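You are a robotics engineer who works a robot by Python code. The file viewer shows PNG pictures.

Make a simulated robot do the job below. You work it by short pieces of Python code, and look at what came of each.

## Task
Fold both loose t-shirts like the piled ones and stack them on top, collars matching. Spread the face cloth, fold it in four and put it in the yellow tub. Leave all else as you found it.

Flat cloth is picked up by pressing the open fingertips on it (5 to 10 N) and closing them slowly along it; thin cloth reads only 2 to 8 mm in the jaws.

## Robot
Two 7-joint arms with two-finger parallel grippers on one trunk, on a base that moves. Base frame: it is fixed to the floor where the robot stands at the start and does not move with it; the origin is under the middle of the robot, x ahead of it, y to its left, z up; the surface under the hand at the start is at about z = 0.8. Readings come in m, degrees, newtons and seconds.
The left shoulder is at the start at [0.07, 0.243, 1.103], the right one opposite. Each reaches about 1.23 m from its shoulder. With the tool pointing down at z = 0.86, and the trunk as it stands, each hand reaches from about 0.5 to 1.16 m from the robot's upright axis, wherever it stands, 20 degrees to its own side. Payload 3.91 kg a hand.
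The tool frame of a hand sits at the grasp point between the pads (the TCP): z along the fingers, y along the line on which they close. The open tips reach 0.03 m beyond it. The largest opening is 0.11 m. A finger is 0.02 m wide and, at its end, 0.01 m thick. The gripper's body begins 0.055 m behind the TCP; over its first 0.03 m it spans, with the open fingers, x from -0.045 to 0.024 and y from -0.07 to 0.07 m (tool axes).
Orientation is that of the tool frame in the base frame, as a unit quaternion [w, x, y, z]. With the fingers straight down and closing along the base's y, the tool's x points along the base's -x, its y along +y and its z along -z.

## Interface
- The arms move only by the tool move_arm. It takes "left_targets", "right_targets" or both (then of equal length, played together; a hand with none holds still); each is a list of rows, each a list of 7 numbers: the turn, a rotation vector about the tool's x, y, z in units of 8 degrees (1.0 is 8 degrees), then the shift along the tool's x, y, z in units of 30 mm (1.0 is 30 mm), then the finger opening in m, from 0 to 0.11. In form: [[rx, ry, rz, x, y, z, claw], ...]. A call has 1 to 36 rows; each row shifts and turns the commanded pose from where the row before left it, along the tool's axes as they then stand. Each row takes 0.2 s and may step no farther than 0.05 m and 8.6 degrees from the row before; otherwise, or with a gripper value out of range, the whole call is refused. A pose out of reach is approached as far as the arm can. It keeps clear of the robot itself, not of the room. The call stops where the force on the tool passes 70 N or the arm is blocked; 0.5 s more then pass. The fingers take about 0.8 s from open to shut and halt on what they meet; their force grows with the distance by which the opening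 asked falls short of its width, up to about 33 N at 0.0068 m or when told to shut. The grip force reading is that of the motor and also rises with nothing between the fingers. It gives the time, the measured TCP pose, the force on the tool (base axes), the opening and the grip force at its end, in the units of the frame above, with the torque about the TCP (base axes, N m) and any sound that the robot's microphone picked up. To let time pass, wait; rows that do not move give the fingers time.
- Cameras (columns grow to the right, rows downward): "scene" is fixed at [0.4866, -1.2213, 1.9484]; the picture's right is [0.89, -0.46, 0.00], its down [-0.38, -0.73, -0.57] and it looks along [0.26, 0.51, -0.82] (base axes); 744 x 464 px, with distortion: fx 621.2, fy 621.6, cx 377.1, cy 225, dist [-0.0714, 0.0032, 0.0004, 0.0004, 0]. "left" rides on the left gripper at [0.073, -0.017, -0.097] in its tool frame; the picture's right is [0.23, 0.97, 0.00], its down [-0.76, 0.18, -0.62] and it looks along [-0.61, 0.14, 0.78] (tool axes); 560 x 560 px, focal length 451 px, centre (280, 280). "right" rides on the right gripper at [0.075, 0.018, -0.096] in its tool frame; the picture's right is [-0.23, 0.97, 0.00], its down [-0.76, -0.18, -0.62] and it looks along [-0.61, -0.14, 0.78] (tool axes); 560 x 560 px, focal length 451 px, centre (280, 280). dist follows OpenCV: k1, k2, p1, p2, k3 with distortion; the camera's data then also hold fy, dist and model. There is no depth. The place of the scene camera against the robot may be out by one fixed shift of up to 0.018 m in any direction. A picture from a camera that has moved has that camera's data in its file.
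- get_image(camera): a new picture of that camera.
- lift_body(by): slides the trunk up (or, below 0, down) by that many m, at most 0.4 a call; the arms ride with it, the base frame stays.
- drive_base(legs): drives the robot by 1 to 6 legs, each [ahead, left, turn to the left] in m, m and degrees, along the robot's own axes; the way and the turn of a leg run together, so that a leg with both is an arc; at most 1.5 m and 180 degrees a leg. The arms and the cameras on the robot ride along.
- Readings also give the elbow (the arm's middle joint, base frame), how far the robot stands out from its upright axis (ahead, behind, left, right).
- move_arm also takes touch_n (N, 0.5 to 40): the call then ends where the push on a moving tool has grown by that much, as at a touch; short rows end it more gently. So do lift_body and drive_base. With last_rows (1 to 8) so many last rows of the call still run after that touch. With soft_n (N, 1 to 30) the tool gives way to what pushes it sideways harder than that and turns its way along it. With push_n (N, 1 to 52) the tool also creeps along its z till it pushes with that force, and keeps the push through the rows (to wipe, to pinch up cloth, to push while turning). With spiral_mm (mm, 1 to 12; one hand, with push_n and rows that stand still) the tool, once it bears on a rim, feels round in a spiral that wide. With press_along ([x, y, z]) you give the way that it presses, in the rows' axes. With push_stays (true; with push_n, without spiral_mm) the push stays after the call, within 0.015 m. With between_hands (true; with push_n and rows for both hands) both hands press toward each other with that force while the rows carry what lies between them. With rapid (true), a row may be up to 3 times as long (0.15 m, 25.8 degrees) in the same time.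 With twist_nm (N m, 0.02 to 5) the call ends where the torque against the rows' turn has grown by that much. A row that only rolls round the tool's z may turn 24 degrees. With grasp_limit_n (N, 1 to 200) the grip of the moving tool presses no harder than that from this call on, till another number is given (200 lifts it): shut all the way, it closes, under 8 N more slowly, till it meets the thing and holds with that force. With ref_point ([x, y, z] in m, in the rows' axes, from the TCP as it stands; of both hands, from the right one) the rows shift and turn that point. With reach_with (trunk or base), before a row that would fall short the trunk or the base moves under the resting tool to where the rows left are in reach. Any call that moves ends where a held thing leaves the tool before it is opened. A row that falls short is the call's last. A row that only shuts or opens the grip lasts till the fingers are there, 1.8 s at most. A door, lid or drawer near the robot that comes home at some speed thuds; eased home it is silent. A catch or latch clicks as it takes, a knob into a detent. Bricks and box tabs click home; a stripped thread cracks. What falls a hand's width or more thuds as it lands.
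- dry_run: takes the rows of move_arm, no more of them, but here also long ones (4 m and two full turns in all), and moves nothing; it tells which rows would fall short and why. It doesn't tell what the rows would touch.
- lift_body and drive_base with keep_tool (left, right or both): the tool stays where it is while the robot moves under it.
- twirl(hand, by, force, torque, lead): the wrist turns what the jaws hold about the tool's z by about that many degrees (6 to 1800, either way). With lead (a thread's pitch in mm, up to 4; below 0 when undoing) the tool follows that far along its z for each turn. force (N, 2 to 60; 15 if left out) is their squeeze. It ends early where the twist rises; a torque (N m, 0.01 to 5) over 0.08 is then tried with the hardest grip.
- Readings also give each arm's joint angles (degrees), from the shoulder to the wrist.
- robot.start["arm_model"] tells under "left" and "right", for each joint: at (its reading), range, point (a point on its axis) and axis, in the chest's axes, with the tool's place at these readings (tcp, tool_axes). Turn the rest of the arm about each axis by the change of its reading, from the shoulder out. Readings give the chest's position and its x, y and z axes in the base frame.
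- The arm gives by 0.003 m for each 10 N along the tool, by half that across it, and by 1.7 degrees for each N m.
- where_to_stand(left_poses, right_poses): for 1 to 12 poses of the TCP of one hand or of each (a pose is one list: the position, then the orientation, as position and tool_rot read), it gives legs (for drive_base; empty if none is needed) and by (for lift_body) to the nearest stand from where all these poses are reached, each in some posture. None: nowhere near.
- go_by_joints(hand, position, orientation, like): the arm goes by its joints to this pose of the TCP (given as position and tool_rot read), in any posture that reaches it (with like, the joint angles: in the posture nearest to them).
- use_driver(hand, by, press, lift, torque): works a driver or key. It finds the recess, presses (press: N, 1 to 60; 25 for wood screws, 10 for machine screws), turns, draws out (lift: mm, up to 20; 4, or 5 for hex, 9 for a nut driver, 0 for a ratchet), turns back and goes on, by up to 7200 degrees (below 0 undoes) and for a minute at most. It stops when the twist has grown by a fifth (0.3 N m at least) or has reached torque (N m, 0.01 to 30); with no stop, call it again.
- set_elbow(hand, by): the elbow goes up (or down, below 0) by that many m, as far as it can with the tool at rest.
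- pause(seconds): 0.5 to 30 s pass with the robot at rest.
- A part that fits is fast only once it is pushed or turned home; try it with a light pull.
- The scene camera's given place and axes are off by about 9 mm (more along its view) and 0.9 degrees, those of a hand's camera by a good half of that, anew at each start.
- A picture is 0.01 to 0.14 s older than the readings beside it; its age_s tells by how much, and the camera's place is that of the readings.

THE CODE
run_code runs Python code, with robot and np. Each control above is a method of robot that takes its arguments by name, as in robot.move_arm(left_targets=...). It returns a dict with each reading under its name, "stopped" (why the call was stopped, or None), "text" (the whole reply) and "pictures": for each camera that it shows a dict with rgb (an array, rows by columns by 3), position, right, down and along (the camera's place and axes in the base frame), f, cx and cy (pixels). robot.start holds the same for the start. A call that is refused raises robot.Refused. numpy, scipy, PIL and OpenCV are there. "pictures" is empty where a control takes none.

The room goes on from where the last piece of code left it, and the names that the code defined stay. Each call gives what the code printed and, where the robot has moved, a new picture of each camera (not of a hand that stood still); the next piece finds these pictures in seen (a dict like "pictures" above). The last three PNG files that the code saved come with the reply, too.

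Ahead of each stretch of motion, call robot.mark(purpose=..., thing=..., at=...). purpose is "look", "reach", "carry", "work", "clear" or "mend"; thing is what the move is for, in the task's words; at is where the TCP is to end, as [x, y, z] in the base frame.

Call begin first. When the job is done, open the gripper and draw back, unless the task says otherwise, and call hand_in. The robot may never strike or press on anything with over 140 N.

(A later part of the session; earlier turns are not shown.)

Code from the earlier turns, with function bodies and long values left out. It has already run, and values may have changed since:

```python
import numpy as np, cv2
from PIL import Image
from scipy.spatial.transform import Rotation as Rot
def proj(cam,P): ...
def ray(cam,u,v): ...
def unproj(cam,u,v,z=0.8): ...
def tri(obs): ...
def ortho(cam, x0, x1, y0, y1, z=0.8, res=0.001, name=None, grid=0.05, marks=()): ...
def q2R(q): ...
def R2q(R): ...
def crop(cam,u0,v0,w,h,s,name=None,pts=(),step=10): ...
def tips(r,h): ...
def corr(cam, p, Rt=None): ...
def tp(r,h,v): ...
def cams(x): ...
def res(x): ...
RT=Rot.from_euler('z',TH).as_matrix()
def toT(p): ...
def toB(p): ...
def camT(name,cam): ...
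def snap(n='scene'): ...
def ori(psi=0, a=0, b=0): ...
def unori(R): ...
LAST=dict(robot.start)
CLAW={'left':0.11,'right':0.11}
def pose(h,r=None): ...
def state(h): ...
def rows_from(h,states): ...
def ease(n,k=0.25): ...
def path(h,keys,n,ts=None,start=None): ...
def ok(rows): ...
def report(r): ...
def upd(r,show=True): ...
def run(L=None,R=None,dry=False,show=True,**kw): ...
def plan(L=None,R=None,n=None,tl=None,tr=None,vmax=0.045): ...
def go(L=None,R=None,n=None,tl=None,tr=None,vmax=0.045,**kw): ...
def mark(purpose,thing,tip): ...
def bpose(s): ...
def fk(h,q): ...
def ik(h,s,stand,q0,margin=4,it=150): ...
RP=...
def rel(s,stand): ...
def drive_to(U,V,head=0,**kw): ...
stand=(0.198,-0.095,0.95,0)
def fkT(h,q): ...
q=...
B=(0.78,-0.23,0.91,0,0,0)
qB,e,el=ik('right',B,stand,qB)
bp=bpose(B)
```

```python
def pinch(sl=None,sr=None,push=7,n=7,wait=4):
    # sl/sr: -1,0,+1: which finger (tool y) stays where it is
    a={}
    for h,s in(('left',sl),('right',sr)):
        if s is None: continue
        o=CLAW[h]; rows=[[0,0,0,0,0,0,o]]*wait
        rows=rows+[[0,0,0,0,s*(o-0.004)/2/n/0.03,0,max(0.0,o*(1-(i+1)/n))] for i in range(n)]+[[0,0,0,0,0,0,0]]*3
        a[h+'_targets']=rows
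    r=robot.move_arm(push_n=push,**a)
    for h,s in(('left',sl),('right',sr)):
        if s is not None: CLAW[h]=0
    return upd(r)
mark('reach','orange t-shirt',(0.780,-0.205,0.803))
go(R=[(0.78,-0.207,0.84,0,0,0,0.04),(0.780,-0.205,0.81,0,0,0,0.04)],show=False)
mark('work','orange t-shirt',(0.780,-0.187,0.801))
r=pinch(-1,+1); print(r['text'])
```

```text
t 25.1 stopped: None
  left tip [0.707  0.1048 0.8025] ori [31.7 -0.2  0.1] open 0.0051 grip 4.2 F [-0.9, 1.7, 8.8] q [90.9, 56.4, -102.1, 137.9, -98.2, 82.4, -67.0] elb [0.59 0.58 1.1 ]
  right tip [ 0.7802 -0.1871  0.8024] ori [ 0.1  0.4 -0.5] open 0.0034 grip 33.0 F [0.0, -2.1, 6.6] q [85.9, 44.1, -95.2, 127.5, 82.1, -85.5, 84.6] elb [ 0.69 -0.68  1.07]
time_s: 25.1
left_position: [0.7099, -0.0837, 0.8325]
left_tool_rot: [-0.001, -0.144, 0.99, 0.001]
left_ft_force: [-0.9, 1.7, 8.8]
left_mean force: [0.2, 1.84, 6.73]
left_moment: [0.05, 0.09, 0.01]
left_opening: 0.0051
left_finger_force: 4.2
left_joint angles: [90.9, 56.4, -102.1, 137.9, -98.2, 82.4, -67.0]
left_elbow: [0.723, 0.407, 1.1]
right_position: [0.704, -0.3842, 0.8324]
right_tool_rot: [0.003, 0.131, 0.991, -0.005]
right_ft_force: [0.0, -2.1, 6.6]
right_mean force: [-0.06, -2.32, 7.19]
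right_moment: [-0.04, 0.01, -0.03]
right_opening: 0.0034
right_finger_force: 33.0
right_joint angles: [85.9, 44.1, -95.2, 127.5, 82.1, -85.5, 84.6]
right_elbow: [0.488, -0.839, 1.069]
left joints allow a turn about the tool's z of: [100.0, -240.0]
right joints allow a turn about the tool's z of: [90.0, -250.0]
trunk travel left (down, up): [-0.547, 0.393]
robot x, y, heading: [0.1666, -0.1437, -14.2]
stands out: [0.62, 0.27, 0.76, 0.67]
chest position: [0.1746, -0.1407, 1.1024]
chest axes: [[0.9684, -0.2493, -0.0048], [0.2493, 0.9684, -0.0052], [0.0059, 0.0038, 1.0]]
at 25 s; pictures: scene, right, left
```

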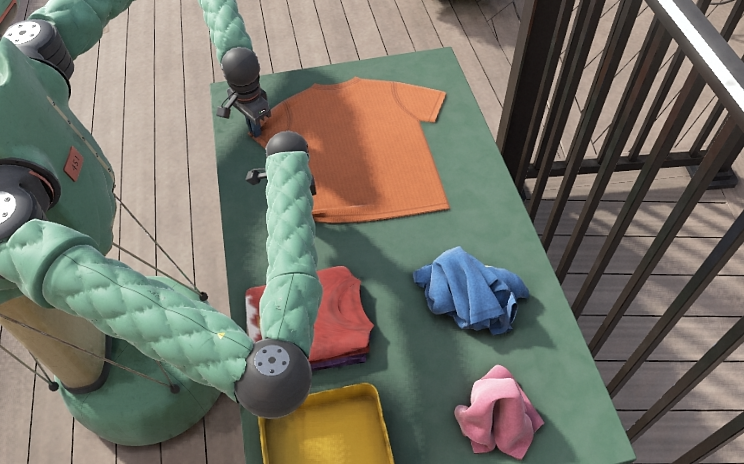

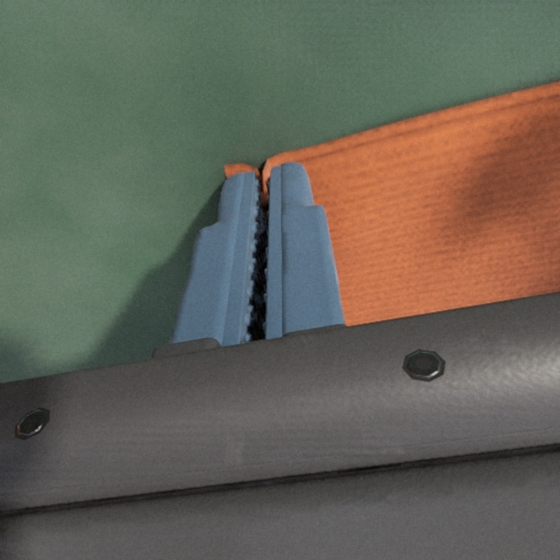

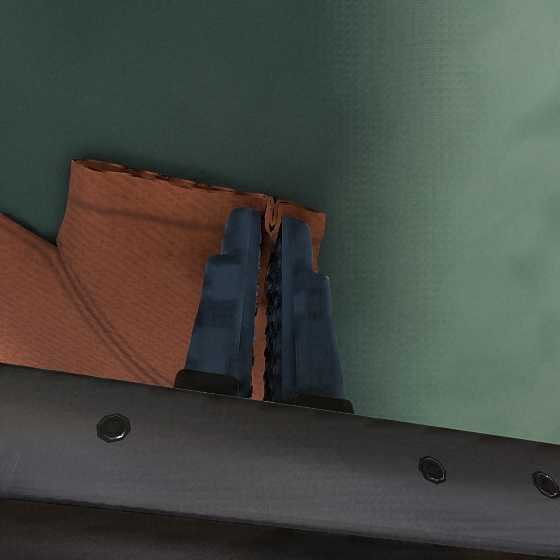

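```python
def arc(h,end,height,n,z_pow=1.0):
    s0=state(h); e=np.array(end,float); out=[]
    for t in ease(n,0.2):
        c=(1-np.cos(np.pi*t))/2; s=s0+(e-s0)*c; s[3:6]=s0[3:6]+(e[3:6]-s0[3:6])*t
        s[2]+=height*np.sin(np.pi*min(t,1))**z_pow if t<0.9999 else 0; s[6]=e[6]; out.append(s)
    return np.array(out)
pl=arc('left',(0.982,0.105,0.825,-15,-30,0,0),0.105,16); pr=arc('right',(0.908,-0.187,0.82,0,-30,0,0),0.05,16)
r=run(pl,pr,dry=True)
if 'every row' in r['text']:
    mark('work','orange t-shirt',pl[-1]); r=run(pl,pr)
```

```text
every row is in reach
t 29.1 stopped: None
  left tip [0.9823 0.1057 0.8229] ori [-14.6 -29.8  -0.1] open 0.0048 grip 3.5 F [0.2, 0.0, 0.7] q [88.0, 36.0, -95.6, 84.1, -69.3, 103.0, -145.8] elb [0.72 0.44 1.08]
  right tip [ 0.9084 -0.1871  0.8182] ori [ -0.2 -30.3   0.5] open 0.0031 grip 32.6 F [-0.1, 0.3, 0.5] q [84.0, 34.9, -91.2, 95.0, 111.3, -99.7, 62.4] elb [ 0.74 -0.61  1.05]
at 29 s; pictures: scene, right, left
```

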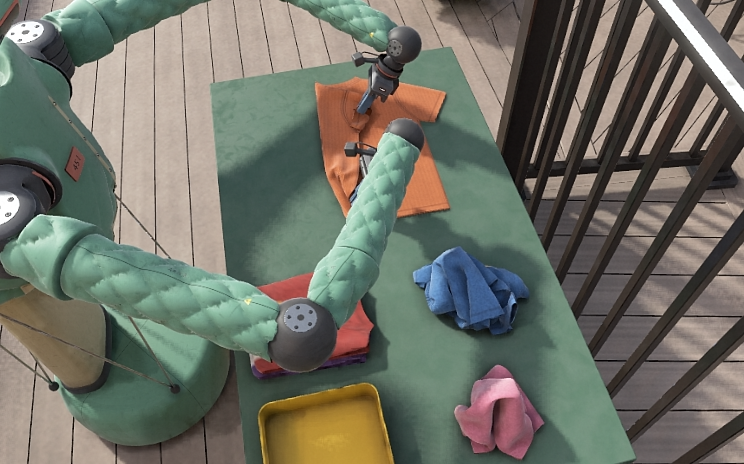

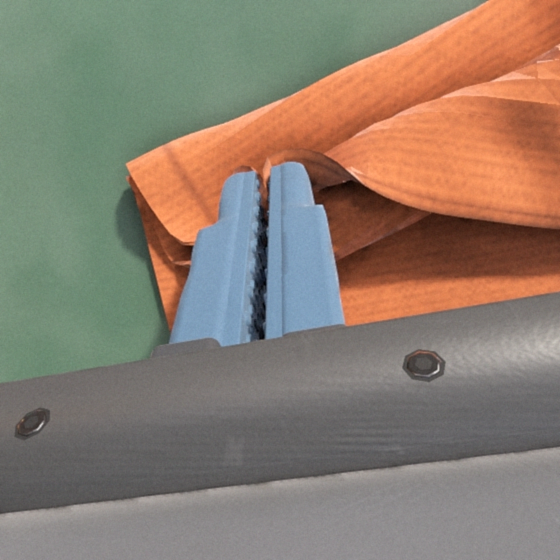

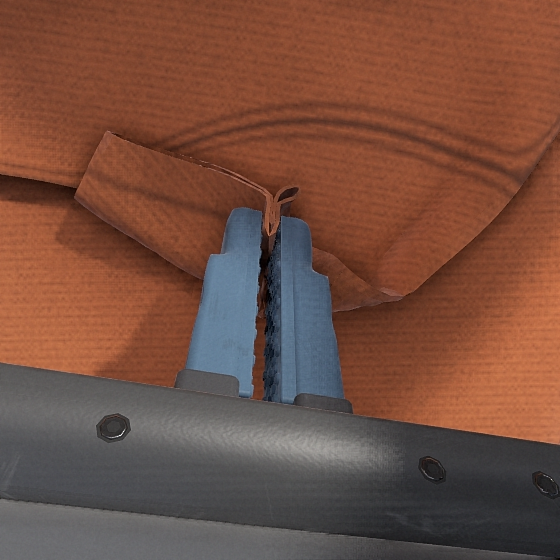

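```python
def top(name='a.png',box=(0.55,1.35,-0.36,0.36),z=0.805,res=0.0007,cam=None,**k):
    c=cam or snap(); ortho(c,*box,z=z,res=res,name=name,**k); return c
top()
ortho(camT('right',seen['right']),0.8,1.0,-0.3,-0.05,z=0.805,res=0.0003,grid=0.02,name='b.png')
ortho(camT('left',seen['left']),0.8,1.1,-0.05,0.25,z=0.805,res=0.0004,grid=0.02,name='c.png');
```

```text
at 29 s; pictures: a.png, b.png, c.png
```

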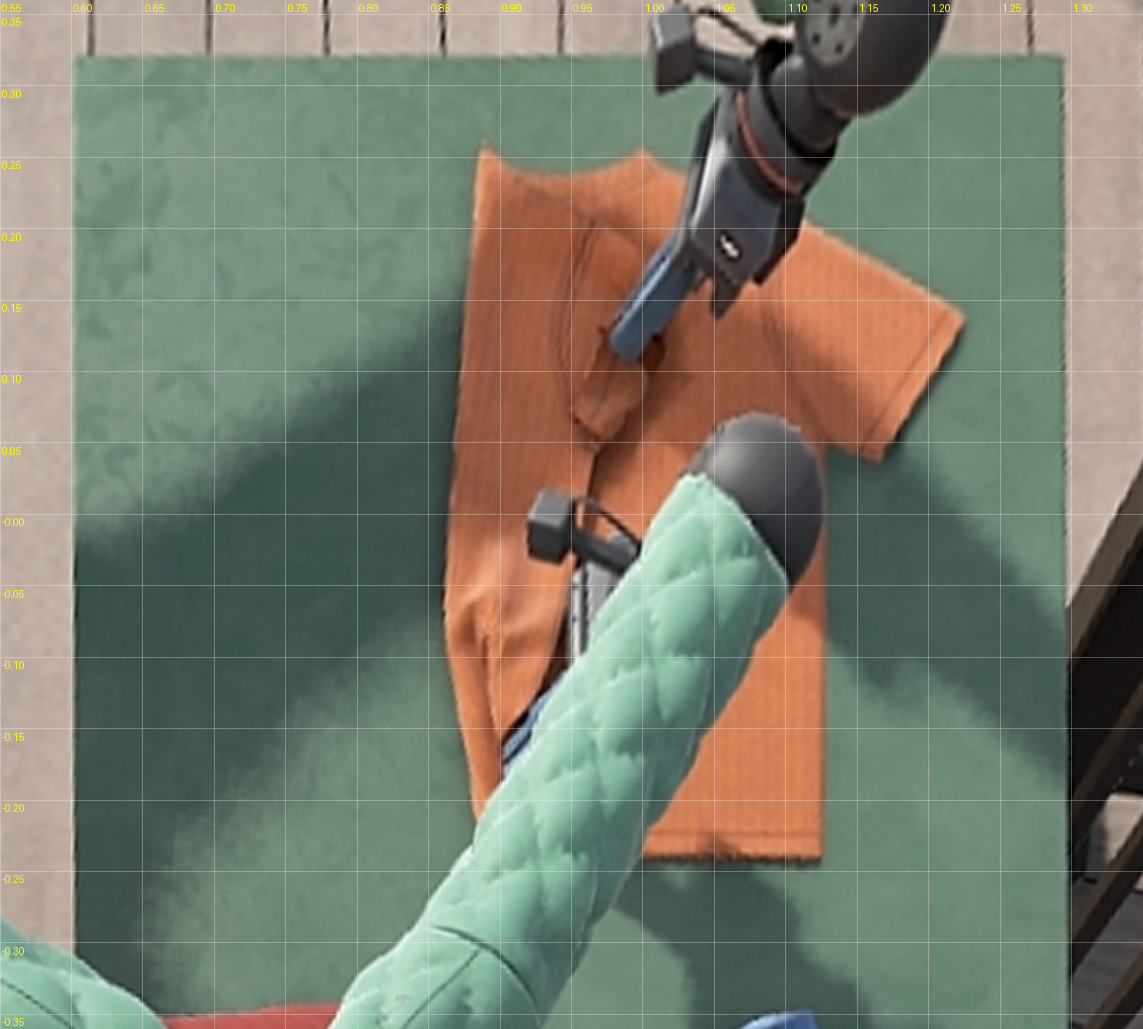

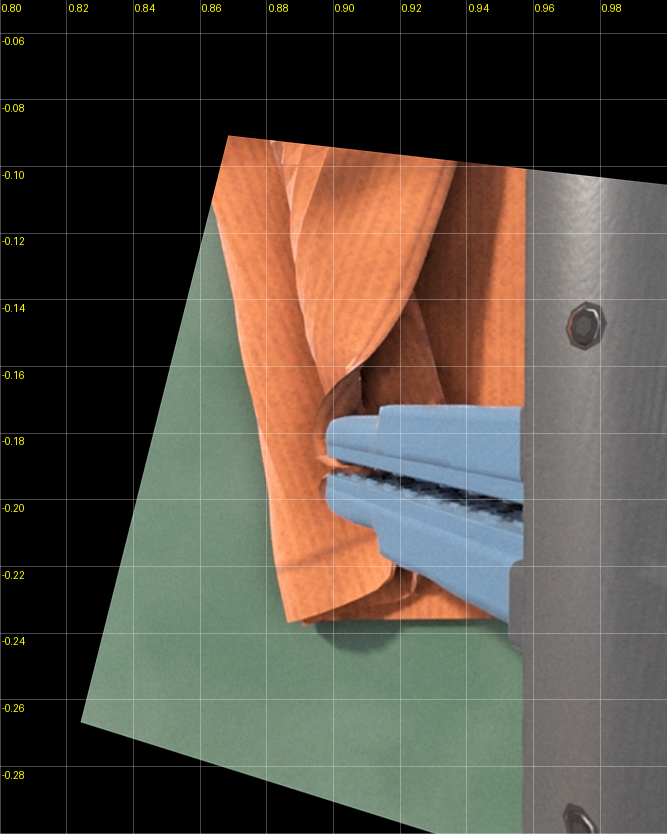

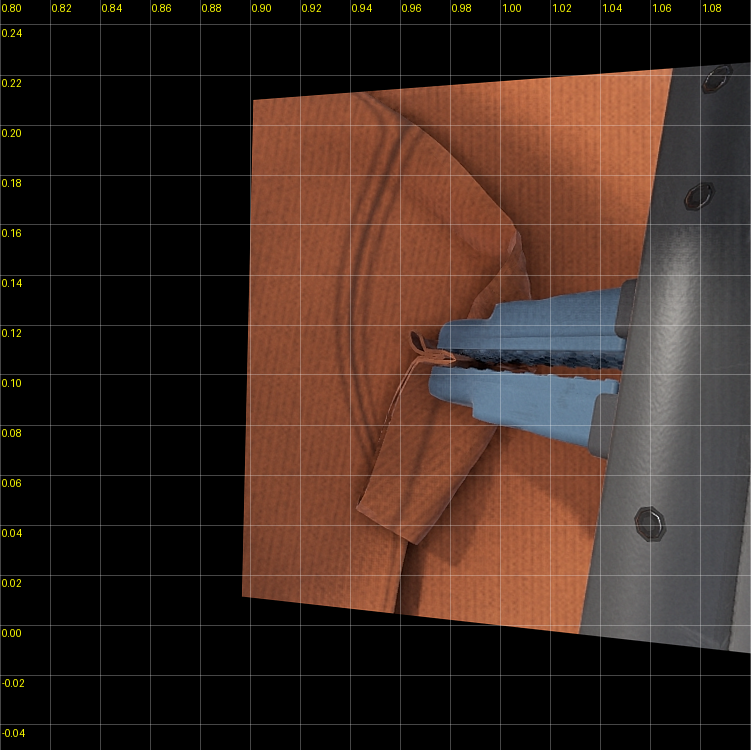

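```python
mark('mend','orange t-shirt',(0.80,0.105,0.9))
Lk=[(0.935,0.105,0.905,-10,-30,0,0),(0.86,0.105,0.94,0,-30,0,0),(0.795,0.105,0.905,0,-30,0,0)]
Rk=[(0.89,-0.19,0.865,0,-30,0,0),(0.85,-0.195,0.878,0,-30,0,0),(0.80,-0.195,0.845,0,-30,0,0)]
r=go(Lk,Rk,n=12,tl=[.35,.7,1],tr=[.35,.7,1]); top();
```

```text
t 31.8 stopped: None
  left tip [0.7948 0.1055 0.9063] ori [ -0.3 -30.1  -0.1] open 0.0048 grip 3.5 F [0.2, -0.2, 0.1] q [94.7, 48.5, -95.8, 113.5, -61.2, 99.7, -114.6] elb [0.65 0.53 1.13]
  right tip [ 0.7998 -0.1956  0.8445] ori [  0.  -29.8  -0.2] open 0.0031 grip 33.5 F [0.1, -0.1, 0.0] q [84.9, 41.2, -90.7, 111.5, 113.0, -97.1, 72.3] elb [ 0.71 -0.66  1.06]
at 32 s; pictures: scene, right, left, a.png
```

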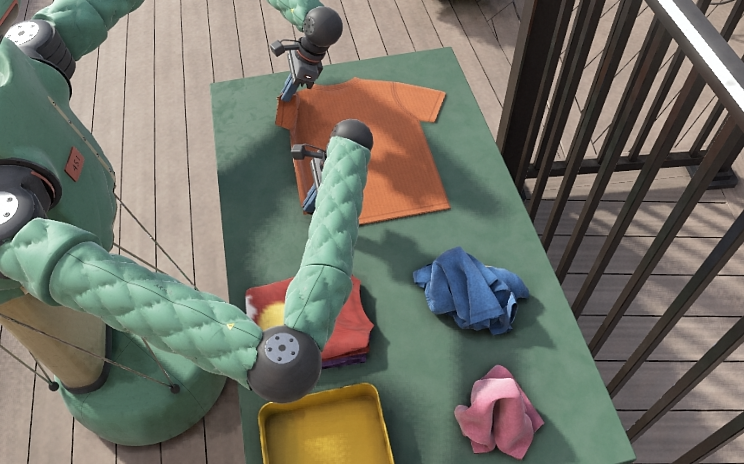

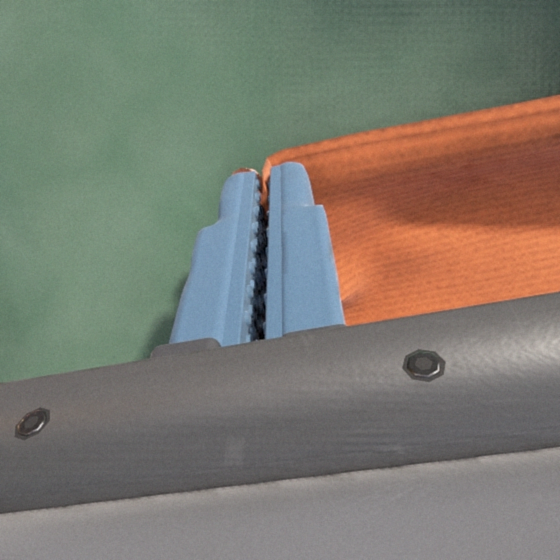

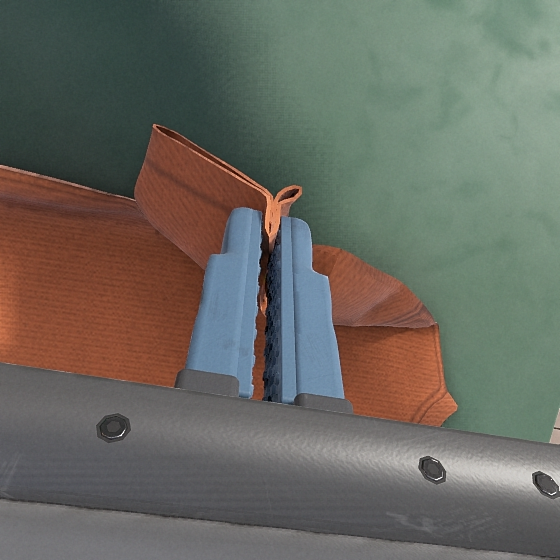

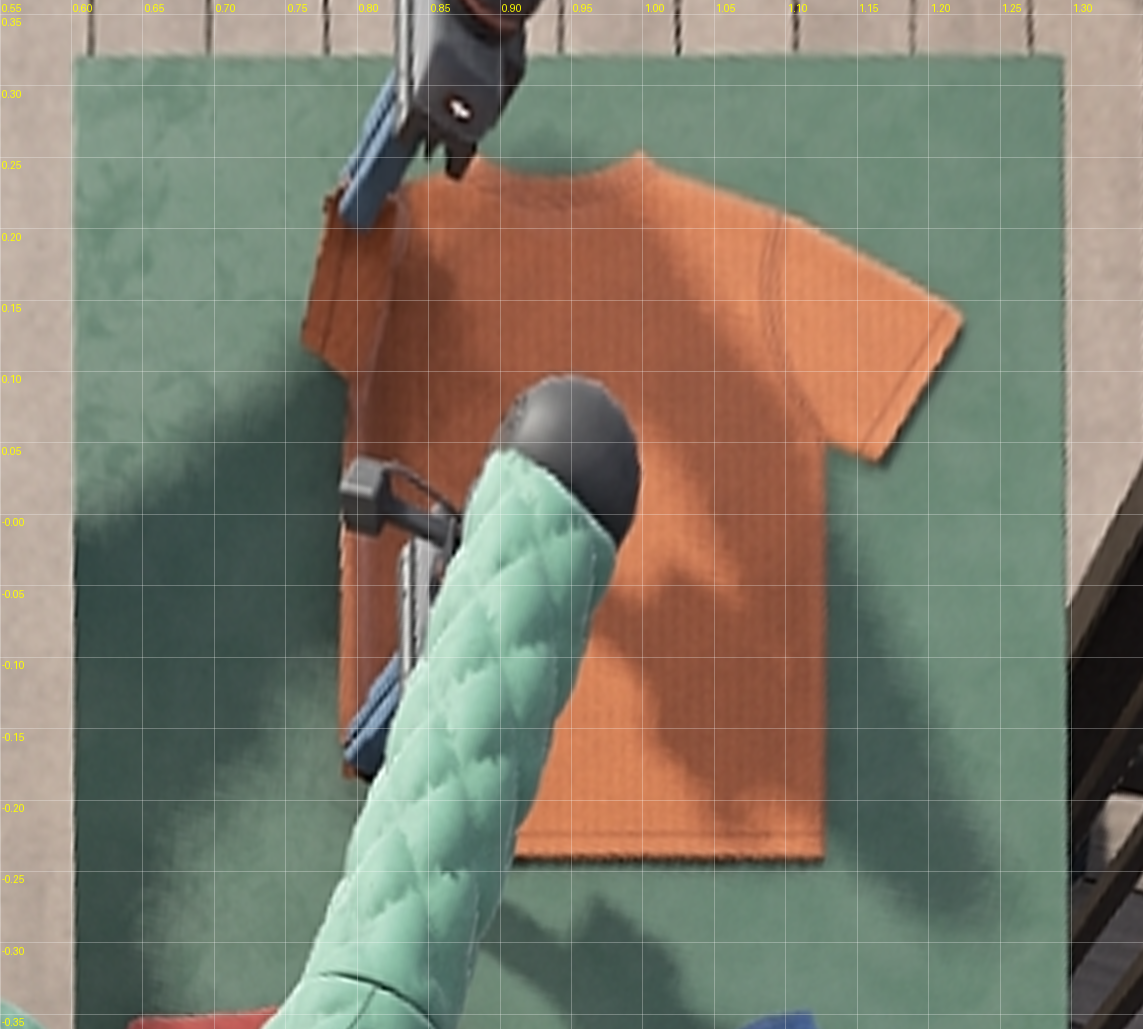

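```python
Lk=[(0.86,0.103,0.895,-8,-36,0,0),(0.945,0.102,0.835,-15,-43,0,0)]
Rk=[(0.84,-0.197,0.848,0,-40,0,0),(0.878,-0.197,0.828,0,-50,0,0)]
r=go(Lk,Rk,n=9,tl=[.45,1],tr=[.45,1],dry=True)
if 'every row' in r['text']:
    mark('work','orange t-shirt',Lk[-1]); r=go(Lk,Rk,n=9,tl=[.45,1],tr=[.45,1]); top();
```

```text
every row is in reach
t 34.6 stopped: None
  left tip [0.9452 0.1024 0.8344] ori [-14.7 -42.8   0.2] open 0.0048 grip 3.3 F [0.0, 0.0, 0.4] q [89.8, 34.9, -100.4, 83.1, -57.6, 108.7, -144.9] elb [0.73 0.43 1.09]
  right tip [ 0.8781 -0.1966  0.8275] ori [  0.3 -50.    0. ] open 0.0031 grip 33.2 F [-0.4, 0.1, 0.1] q [84.9, 33.4, -96.2, 89.9, 128.3, -107.3, 60.6] elb [ 0.75 -0.6   1.06]
at 35 s; pictures: scene, right, left, a.png
```

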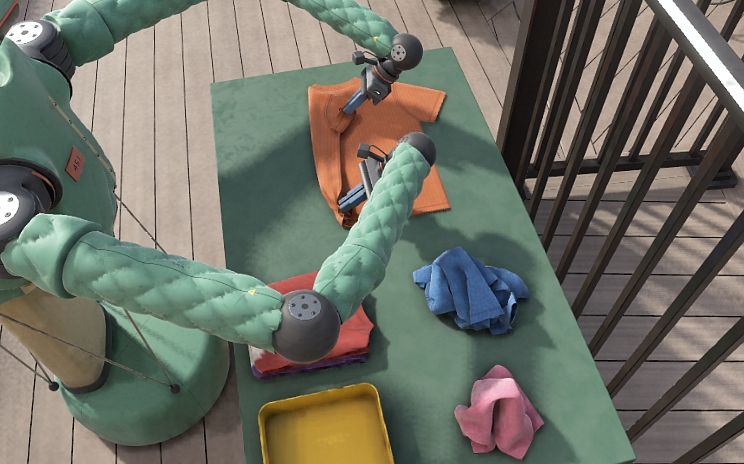

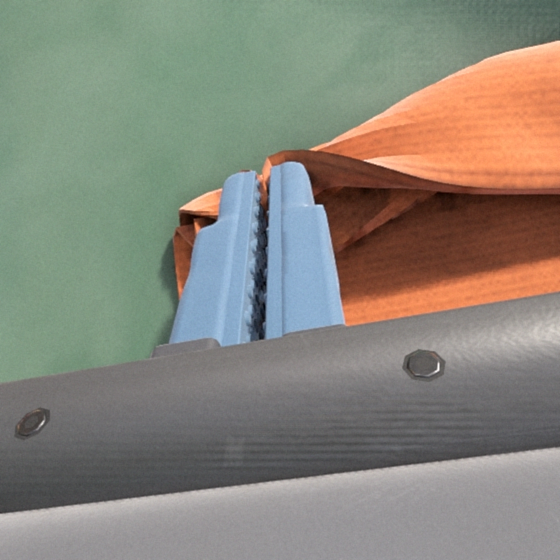

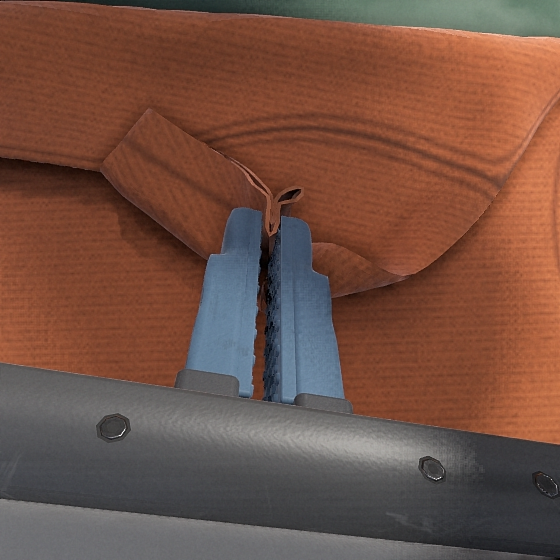

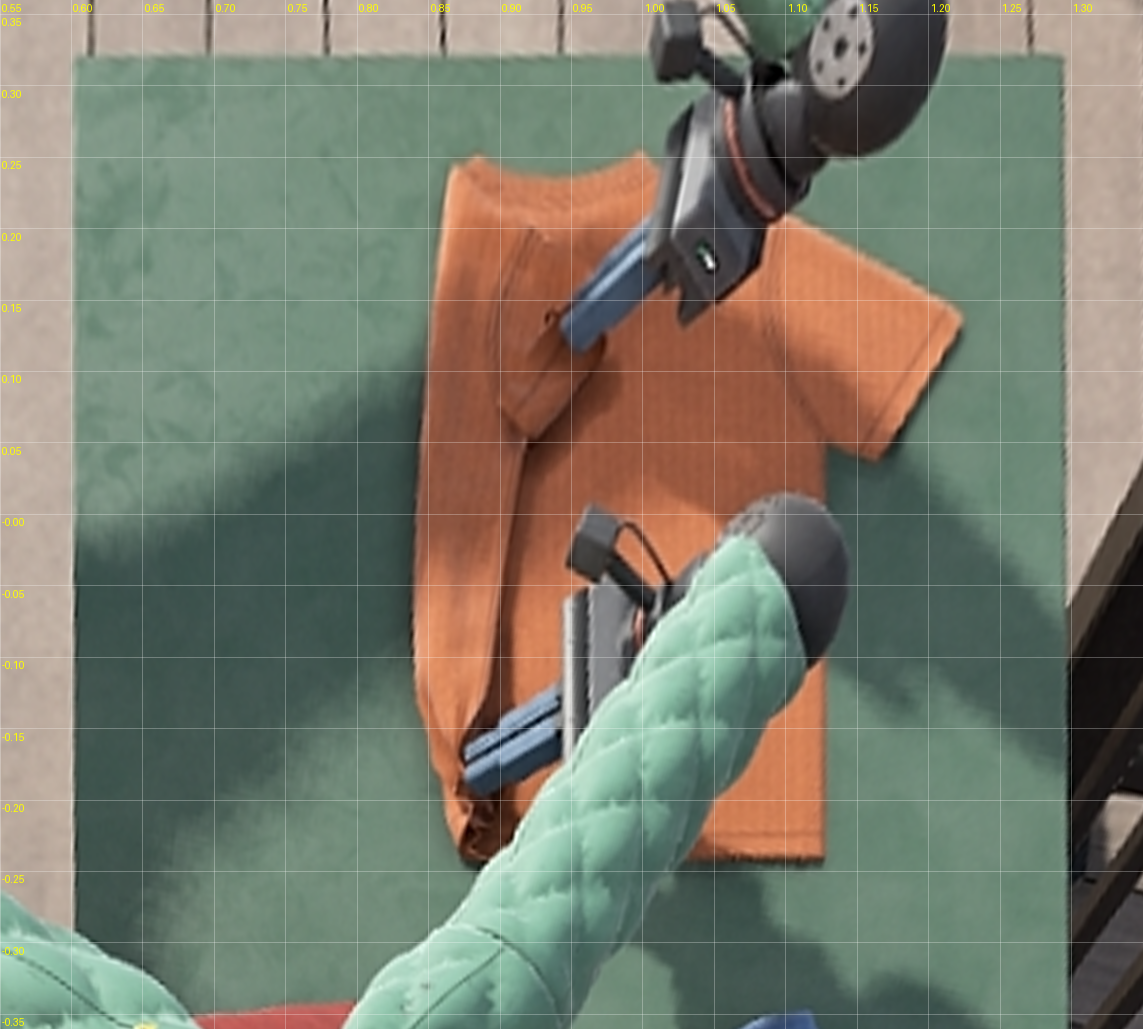

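```python
mark('clear','orange t-shirt',(1.06,0.11,0.89))
l0=state('left');r0=state('right')
def seq(h,parts):
    out=[];s=None
    for keys,n in parts:
        p=path(h,keys,n,start=s); out+=list(p); s=p[-1]
    return np.array(out)
pl=seq('left',[([(0.95,0.108,0.834,-15,-43,0,0.04)],3),([(1.0,0.11,0.845,-8,-35,0,0.04),(1.10,0.115,0.90,20,-10,0,0.04)],8)])
pr=seq('right',[([(0.885,-0.205,0.828,0,-50,0,0.04)],3),([(0.94,-0.21,0.84,0,-40,0,0.04),(1.05,-0.21,0.90,0,-10,0,0.04)],8)])
print(ok(rows_from('left',pl)),ok(rows_from('right',pr)))
r=run(pl,pr); top();
```

```text
True True
t 37.7 stopped: None
  left tip [1.1001 0.1153 0.9001] ori [ 20.1 -10.1  -0.4] open 0.0401 grip 0.0 F [0.3, 0.0, -0.1] q [98.2, 32.8, -101.4, 76.3, -75.1, 92.0, -118.3] elb [0.73 0.42 1.16]
  right tip [ 1.0506 -0.2109  0.9001] ori [ -0.1 -10.1  -0.2] open 0.0401 grip 0.1 F [-0.2, -0.2, 0.0] q [97.0, 32.4, -98.6, 85.1, 104.1, -91.5, 52.7] elb [ 0.75 -0.59  1.16]
at 38 s; pictures: scene, right, left, a.png
```

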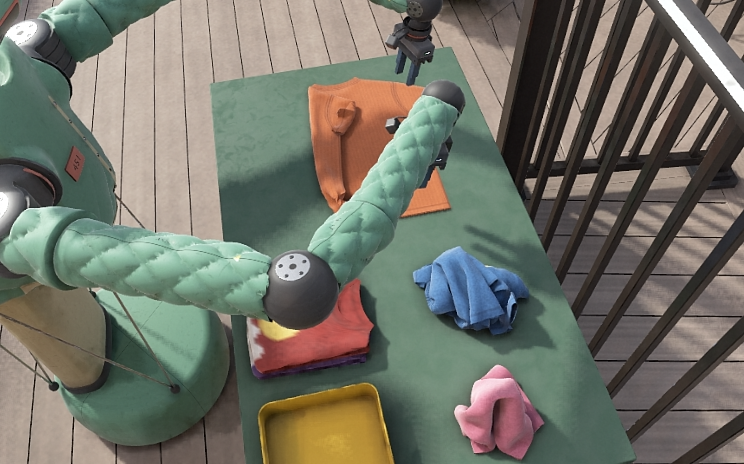

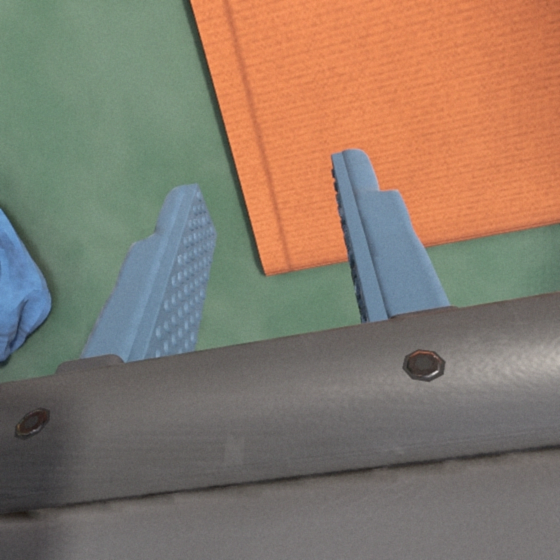

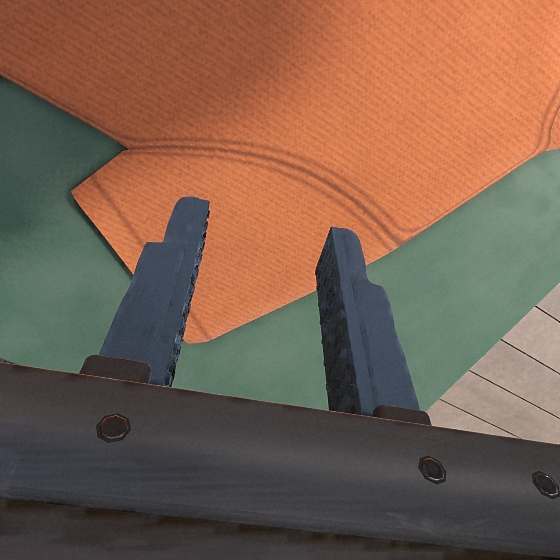

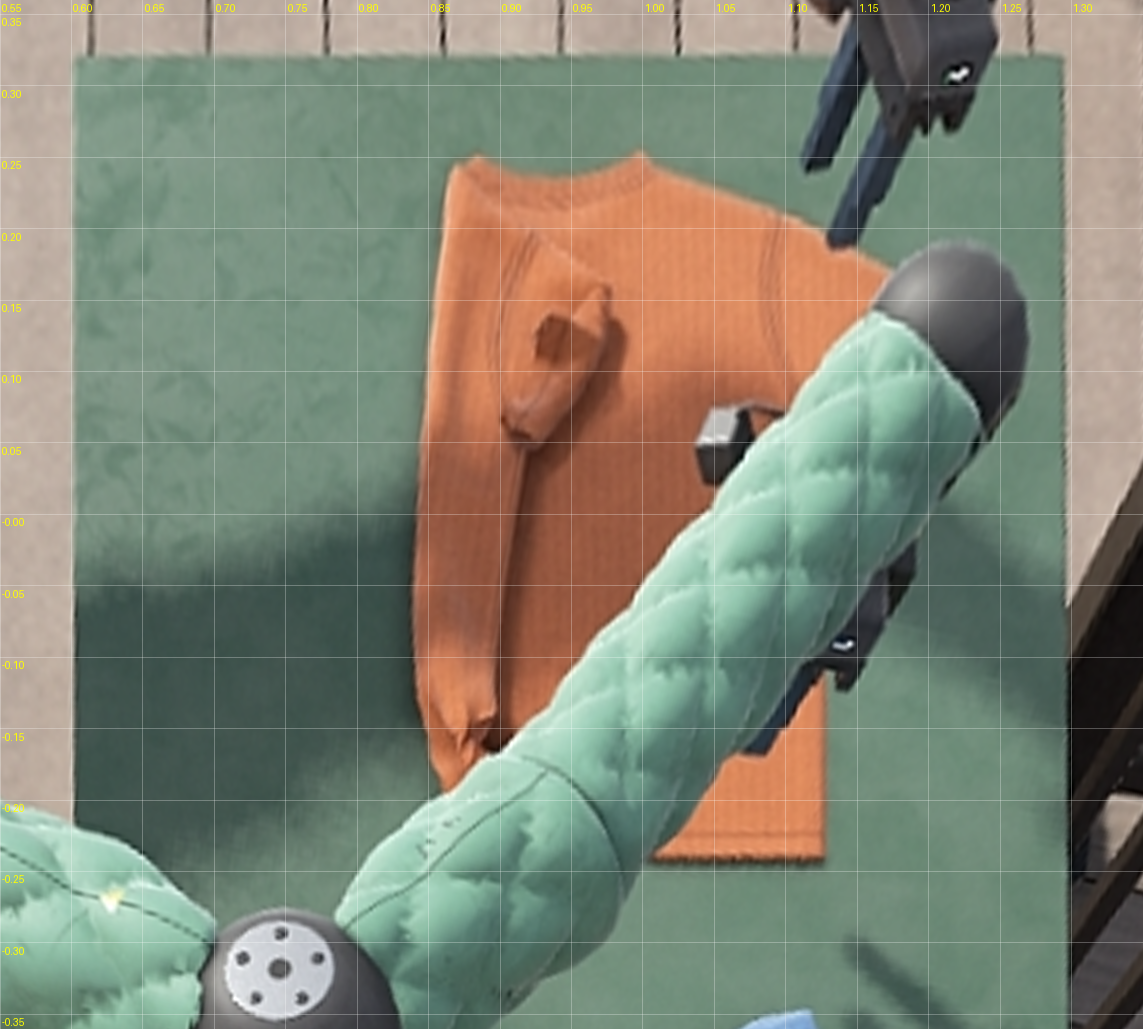

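```python
def avg(n='scene',k=4):
    cs=[snap(n) for _ in range(k)]; c=cs[0]; c['rgb']=np.mean([x['rgb'] for x in cs],0).astype(np.uint8); return c
c=avg(); crop(c,290,70,140,160,7,'a.png');
```

```text
at 38 s; pictures: a.png
```

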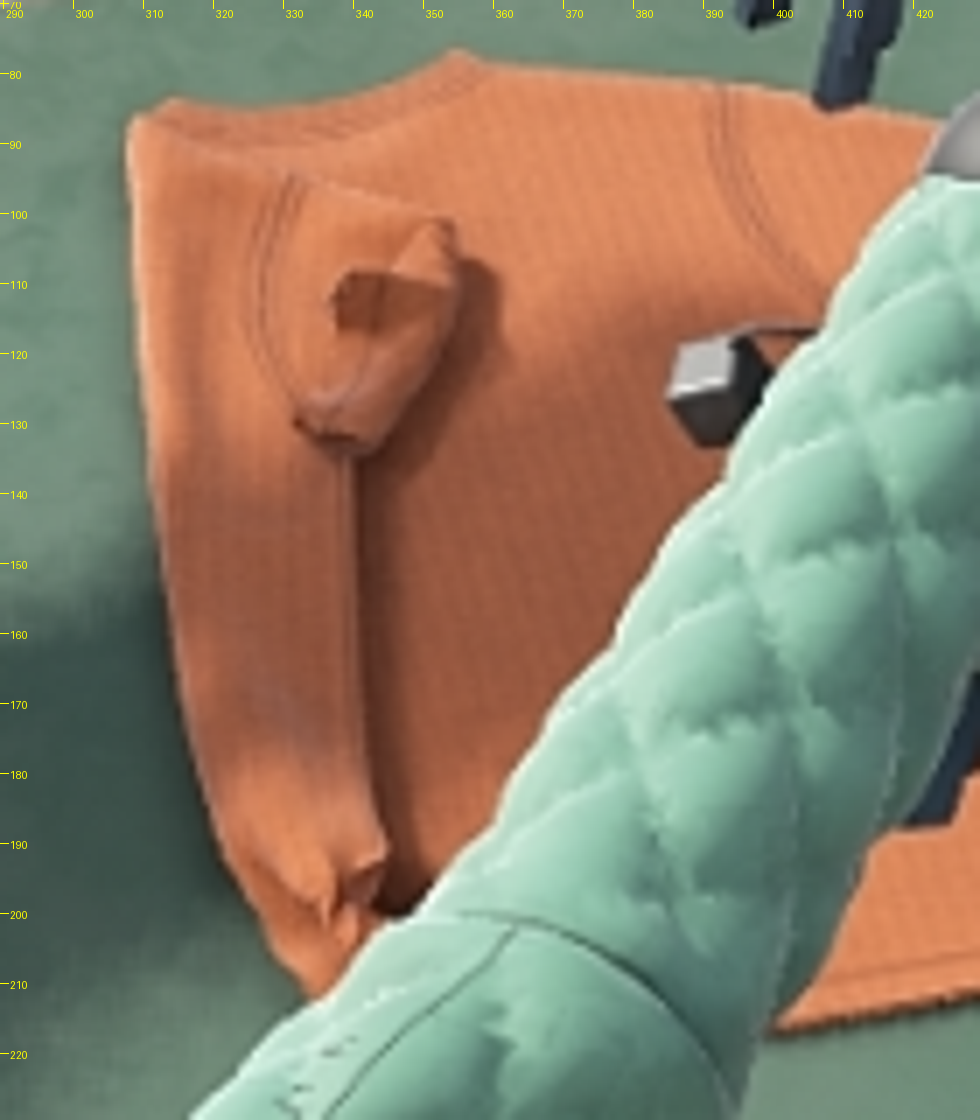

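```python
mark('mend','orange t-shirt',(0.87,0.125,0.86))
r=go([(0.97,0.12,0.895,0,0,0,0.035),(0.87,0.125,0.86,-15,0,0,0.035)],[(0.93,-0.205,0.895,0,0,0,0.03),(0.83,-0.2,0.865,0,0,0,0.03)])
ortho(camT('right',seen['right']),0.8,1.0,-0.3,-0.08,z=0.812,res=0.0003,grid=0.02,name='b.png')
ortho(camT('left',seen['left']),0.82,1.05,0,0.22,z=0.812,res=0.0003,grid=0.02,name='c.png');
```

```text
t 39.6 stopped: None
  left tip [0.8689 0.1261 0.8601] ori [-15.   -0.1   0.1] open 0.036 grip 0.0 F [0.4, 0.1, 0.2] q [99.9, 51.6, -103.8, 118.5, -87.9, 82.1, -129.6] elb [0.62 0.55 1.16]
  right tip [ 0.8297 -0.1996  0.8645] ori [-0.  -0.1  0.2] open 0.0303 grip 0.2 F [0.4, -0.4, 0.0] q [98.2, 44.2, -101.2, 122.5, 92.0, -81.8, 78.5] elb [ 0.69 -0.68  1.15]
at 40 s; pictures: scene, right, left, b.png, c.png
```

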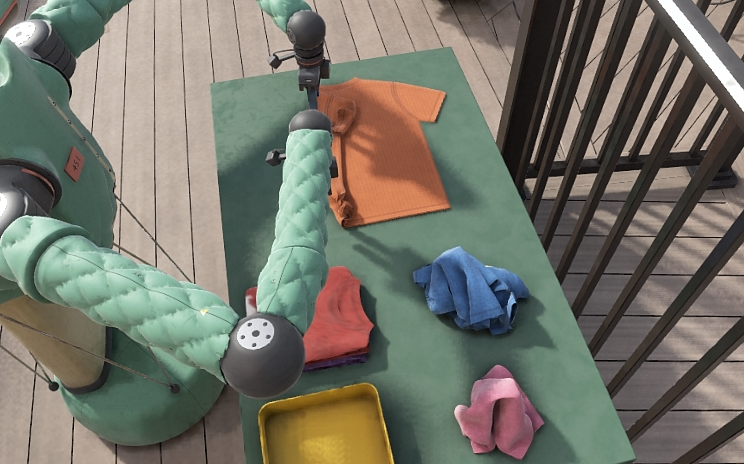

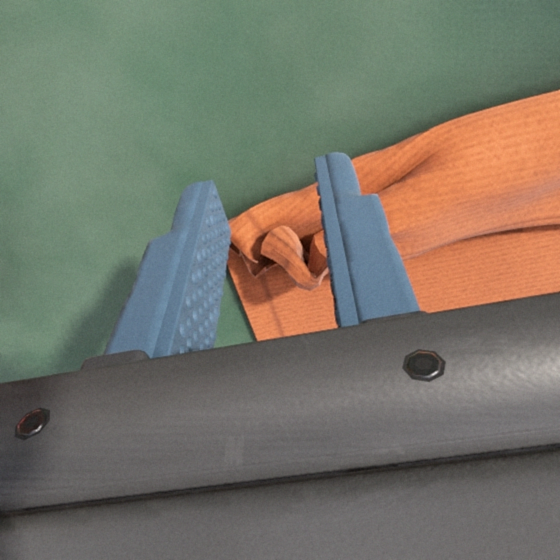

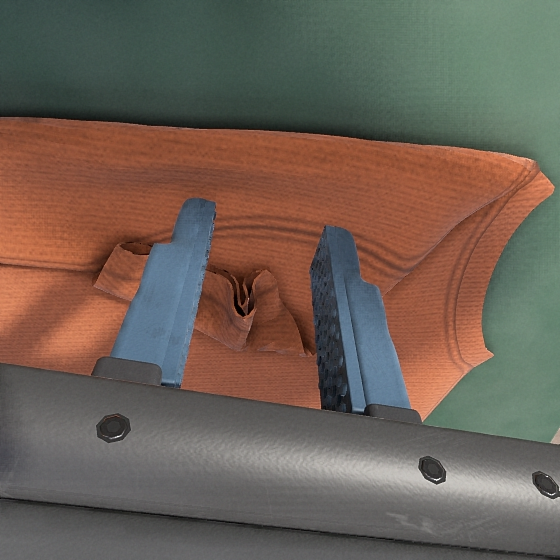

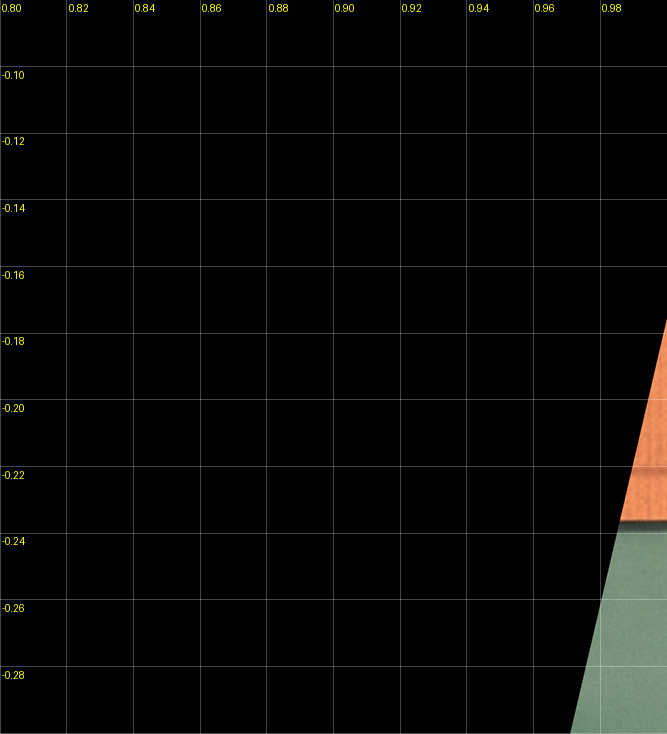

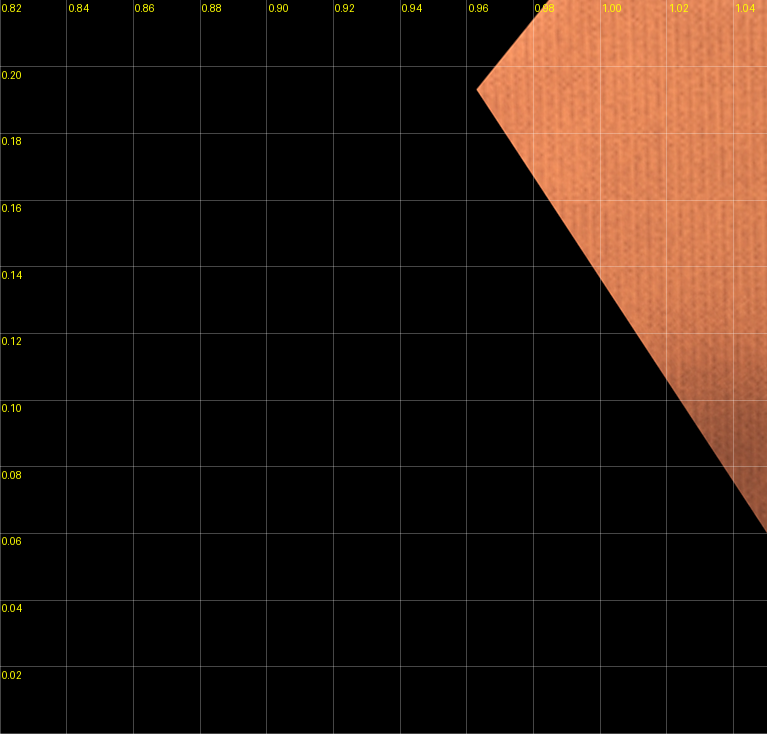

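```python
cr=avg('right');cl=avg('left');c=avg()
crop(cr,190,140,260,220,4,'a.png',step=20)
a=ortho(cr,0.8,1.0,-0.3,-0.08,z=0.815,res=0.0003,grid=0.02,name='b.png')
ortho(cl,0.82,1.05,0,0.22,z=0.815,res=0.0003,grid=0.02,name='b2.png')
def side(names,out):
    ims=[Image.open(n) for n in names]; o=Image.new('RGB',(sum(i.width for i in ims),max(i.height for i in ims))); x=0
    for i in ims: o.paste(i,(x,0)); x+=i.width
    o.save(out)
side(['b.png','b2.png'],'b.png')
crop(c,315,180,70,60,12,'c.png');
```

```text
at 40 s; pictures: b2.png, b.png, c.png
```

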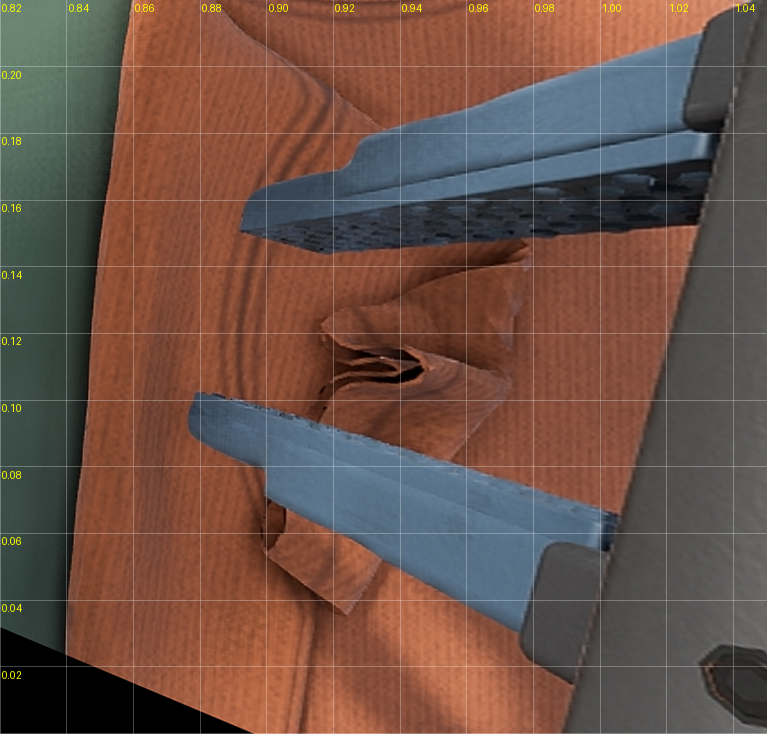

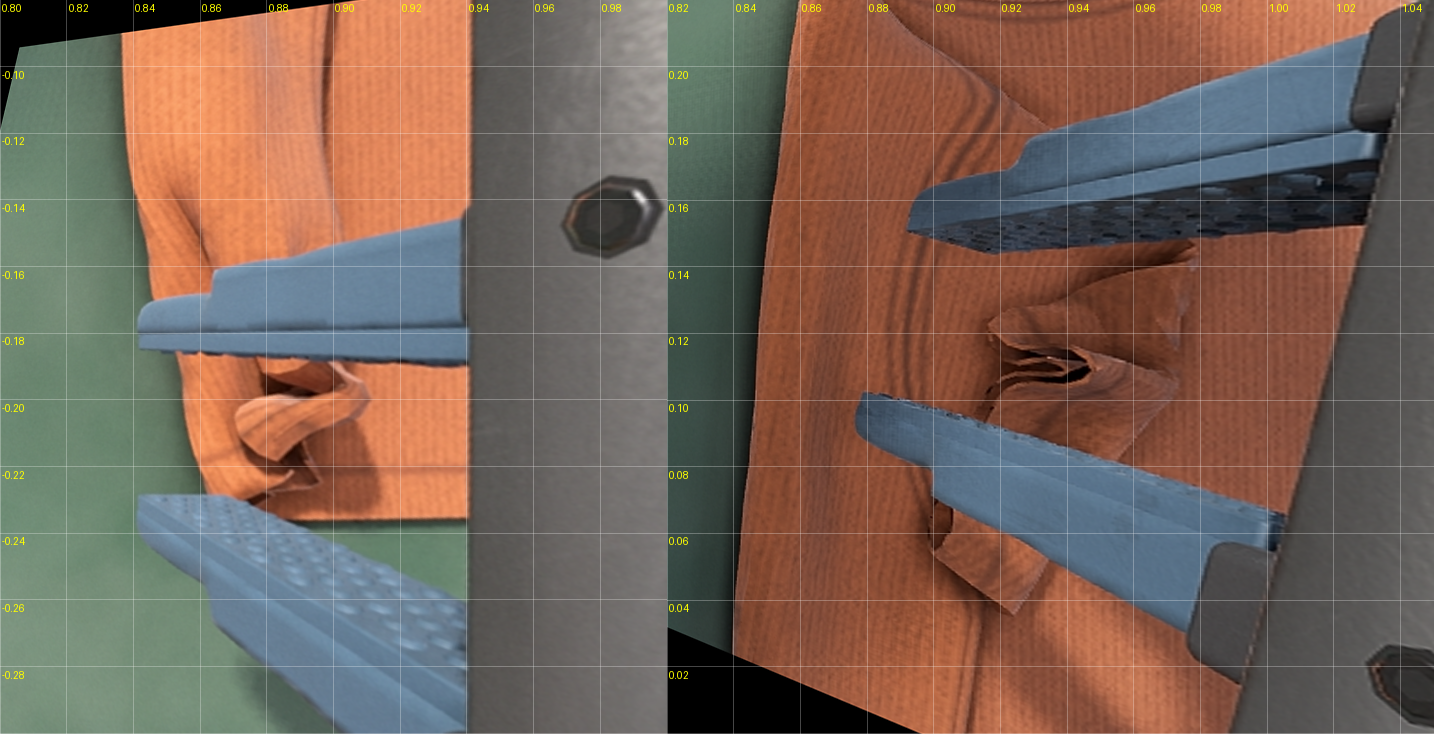

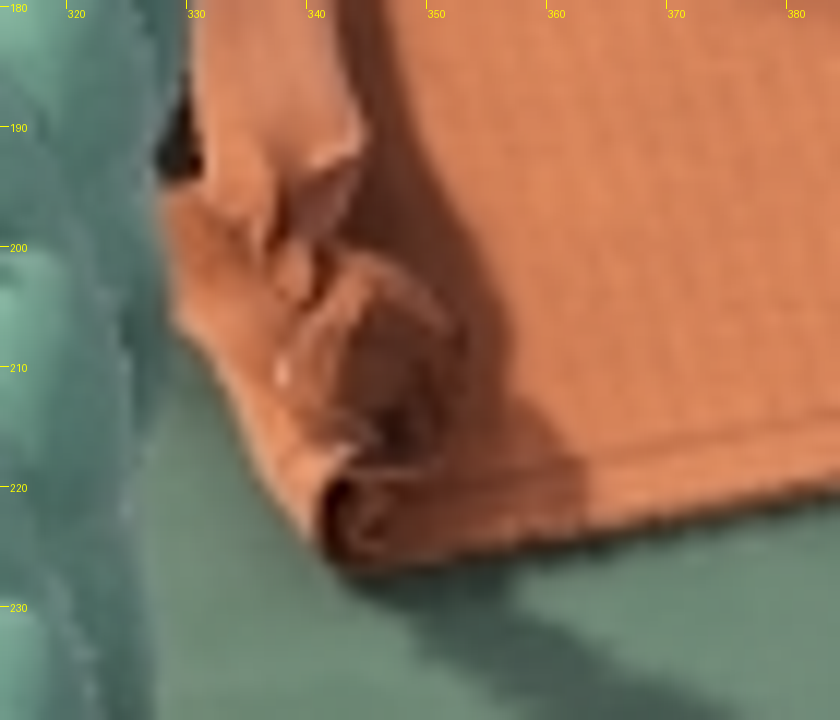

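```python
print(tri([(cr,280,230),(c,338.3,210.5)]),tri([(cr,312,287),(c,346,201)]))
mark('mend','orange t-shirt',(1.02,0.085,0.81))
pl=seq('left',[([(0.885,0.115,0.825,-15,0,0,0.025),(0.90,0.11,0.811,-15,0,0,0.025),(0.96,0.10,0.81,-15,0,0,0.025),(1.03,0.09,0.809,-15,0,0,0.025),(1.05,0.09,0.85,-10,0,0,0.025)],16)])
pr=seq('right',[([(0.845,-0.19,0.83,0,0,0,0.012),(0.865,-0.195,0.819,0,0,0,0.012),(0.905,-0.215,0.811,0,0,0,0.012),(0.955,-0.24,0.809,0,0,0,0.012),(0.97,-0.24,0.85,0,0,0,0.012)],16)])
r=run(pl,pr); c=avg(); crop(c,290,70,140,170,7,'a.png');
```

```text
(array([ 0.86890157, -0.20479192,  0.82240213]), [0.0008384650496200228, 0.0008384650496201065]) (array([ 0.88961496, -0.19538821,  0.8400329 ]), [0.000769071065766721, 0.0007690710657669178])
t 43.2 stopped: None
  left tip [1.0505 0.0896 0.8507] ori [-10.1   0.2   0. ] open 0.0235 grip 0.1 F [0.2, 0.2, -0.1] q [96.4, 37.6, -101.8, 91.7, -85.7, 81.8, -137.6] elb [0.71 0.45 1.14]
  right tip [ 0.9691 -0.2398  0.8505] ori [-0.1  0.1 -0.1] open 0.0122 grip 0.1 F [0.0, -0.3, 0.0] q [96.8, 41.9, -101.7, 104.7, 92.7, -81.4, 62.8] elb [ 0.7  -0.67  1.14]
at 43 s; pictures: scene, right, left, a.png
```

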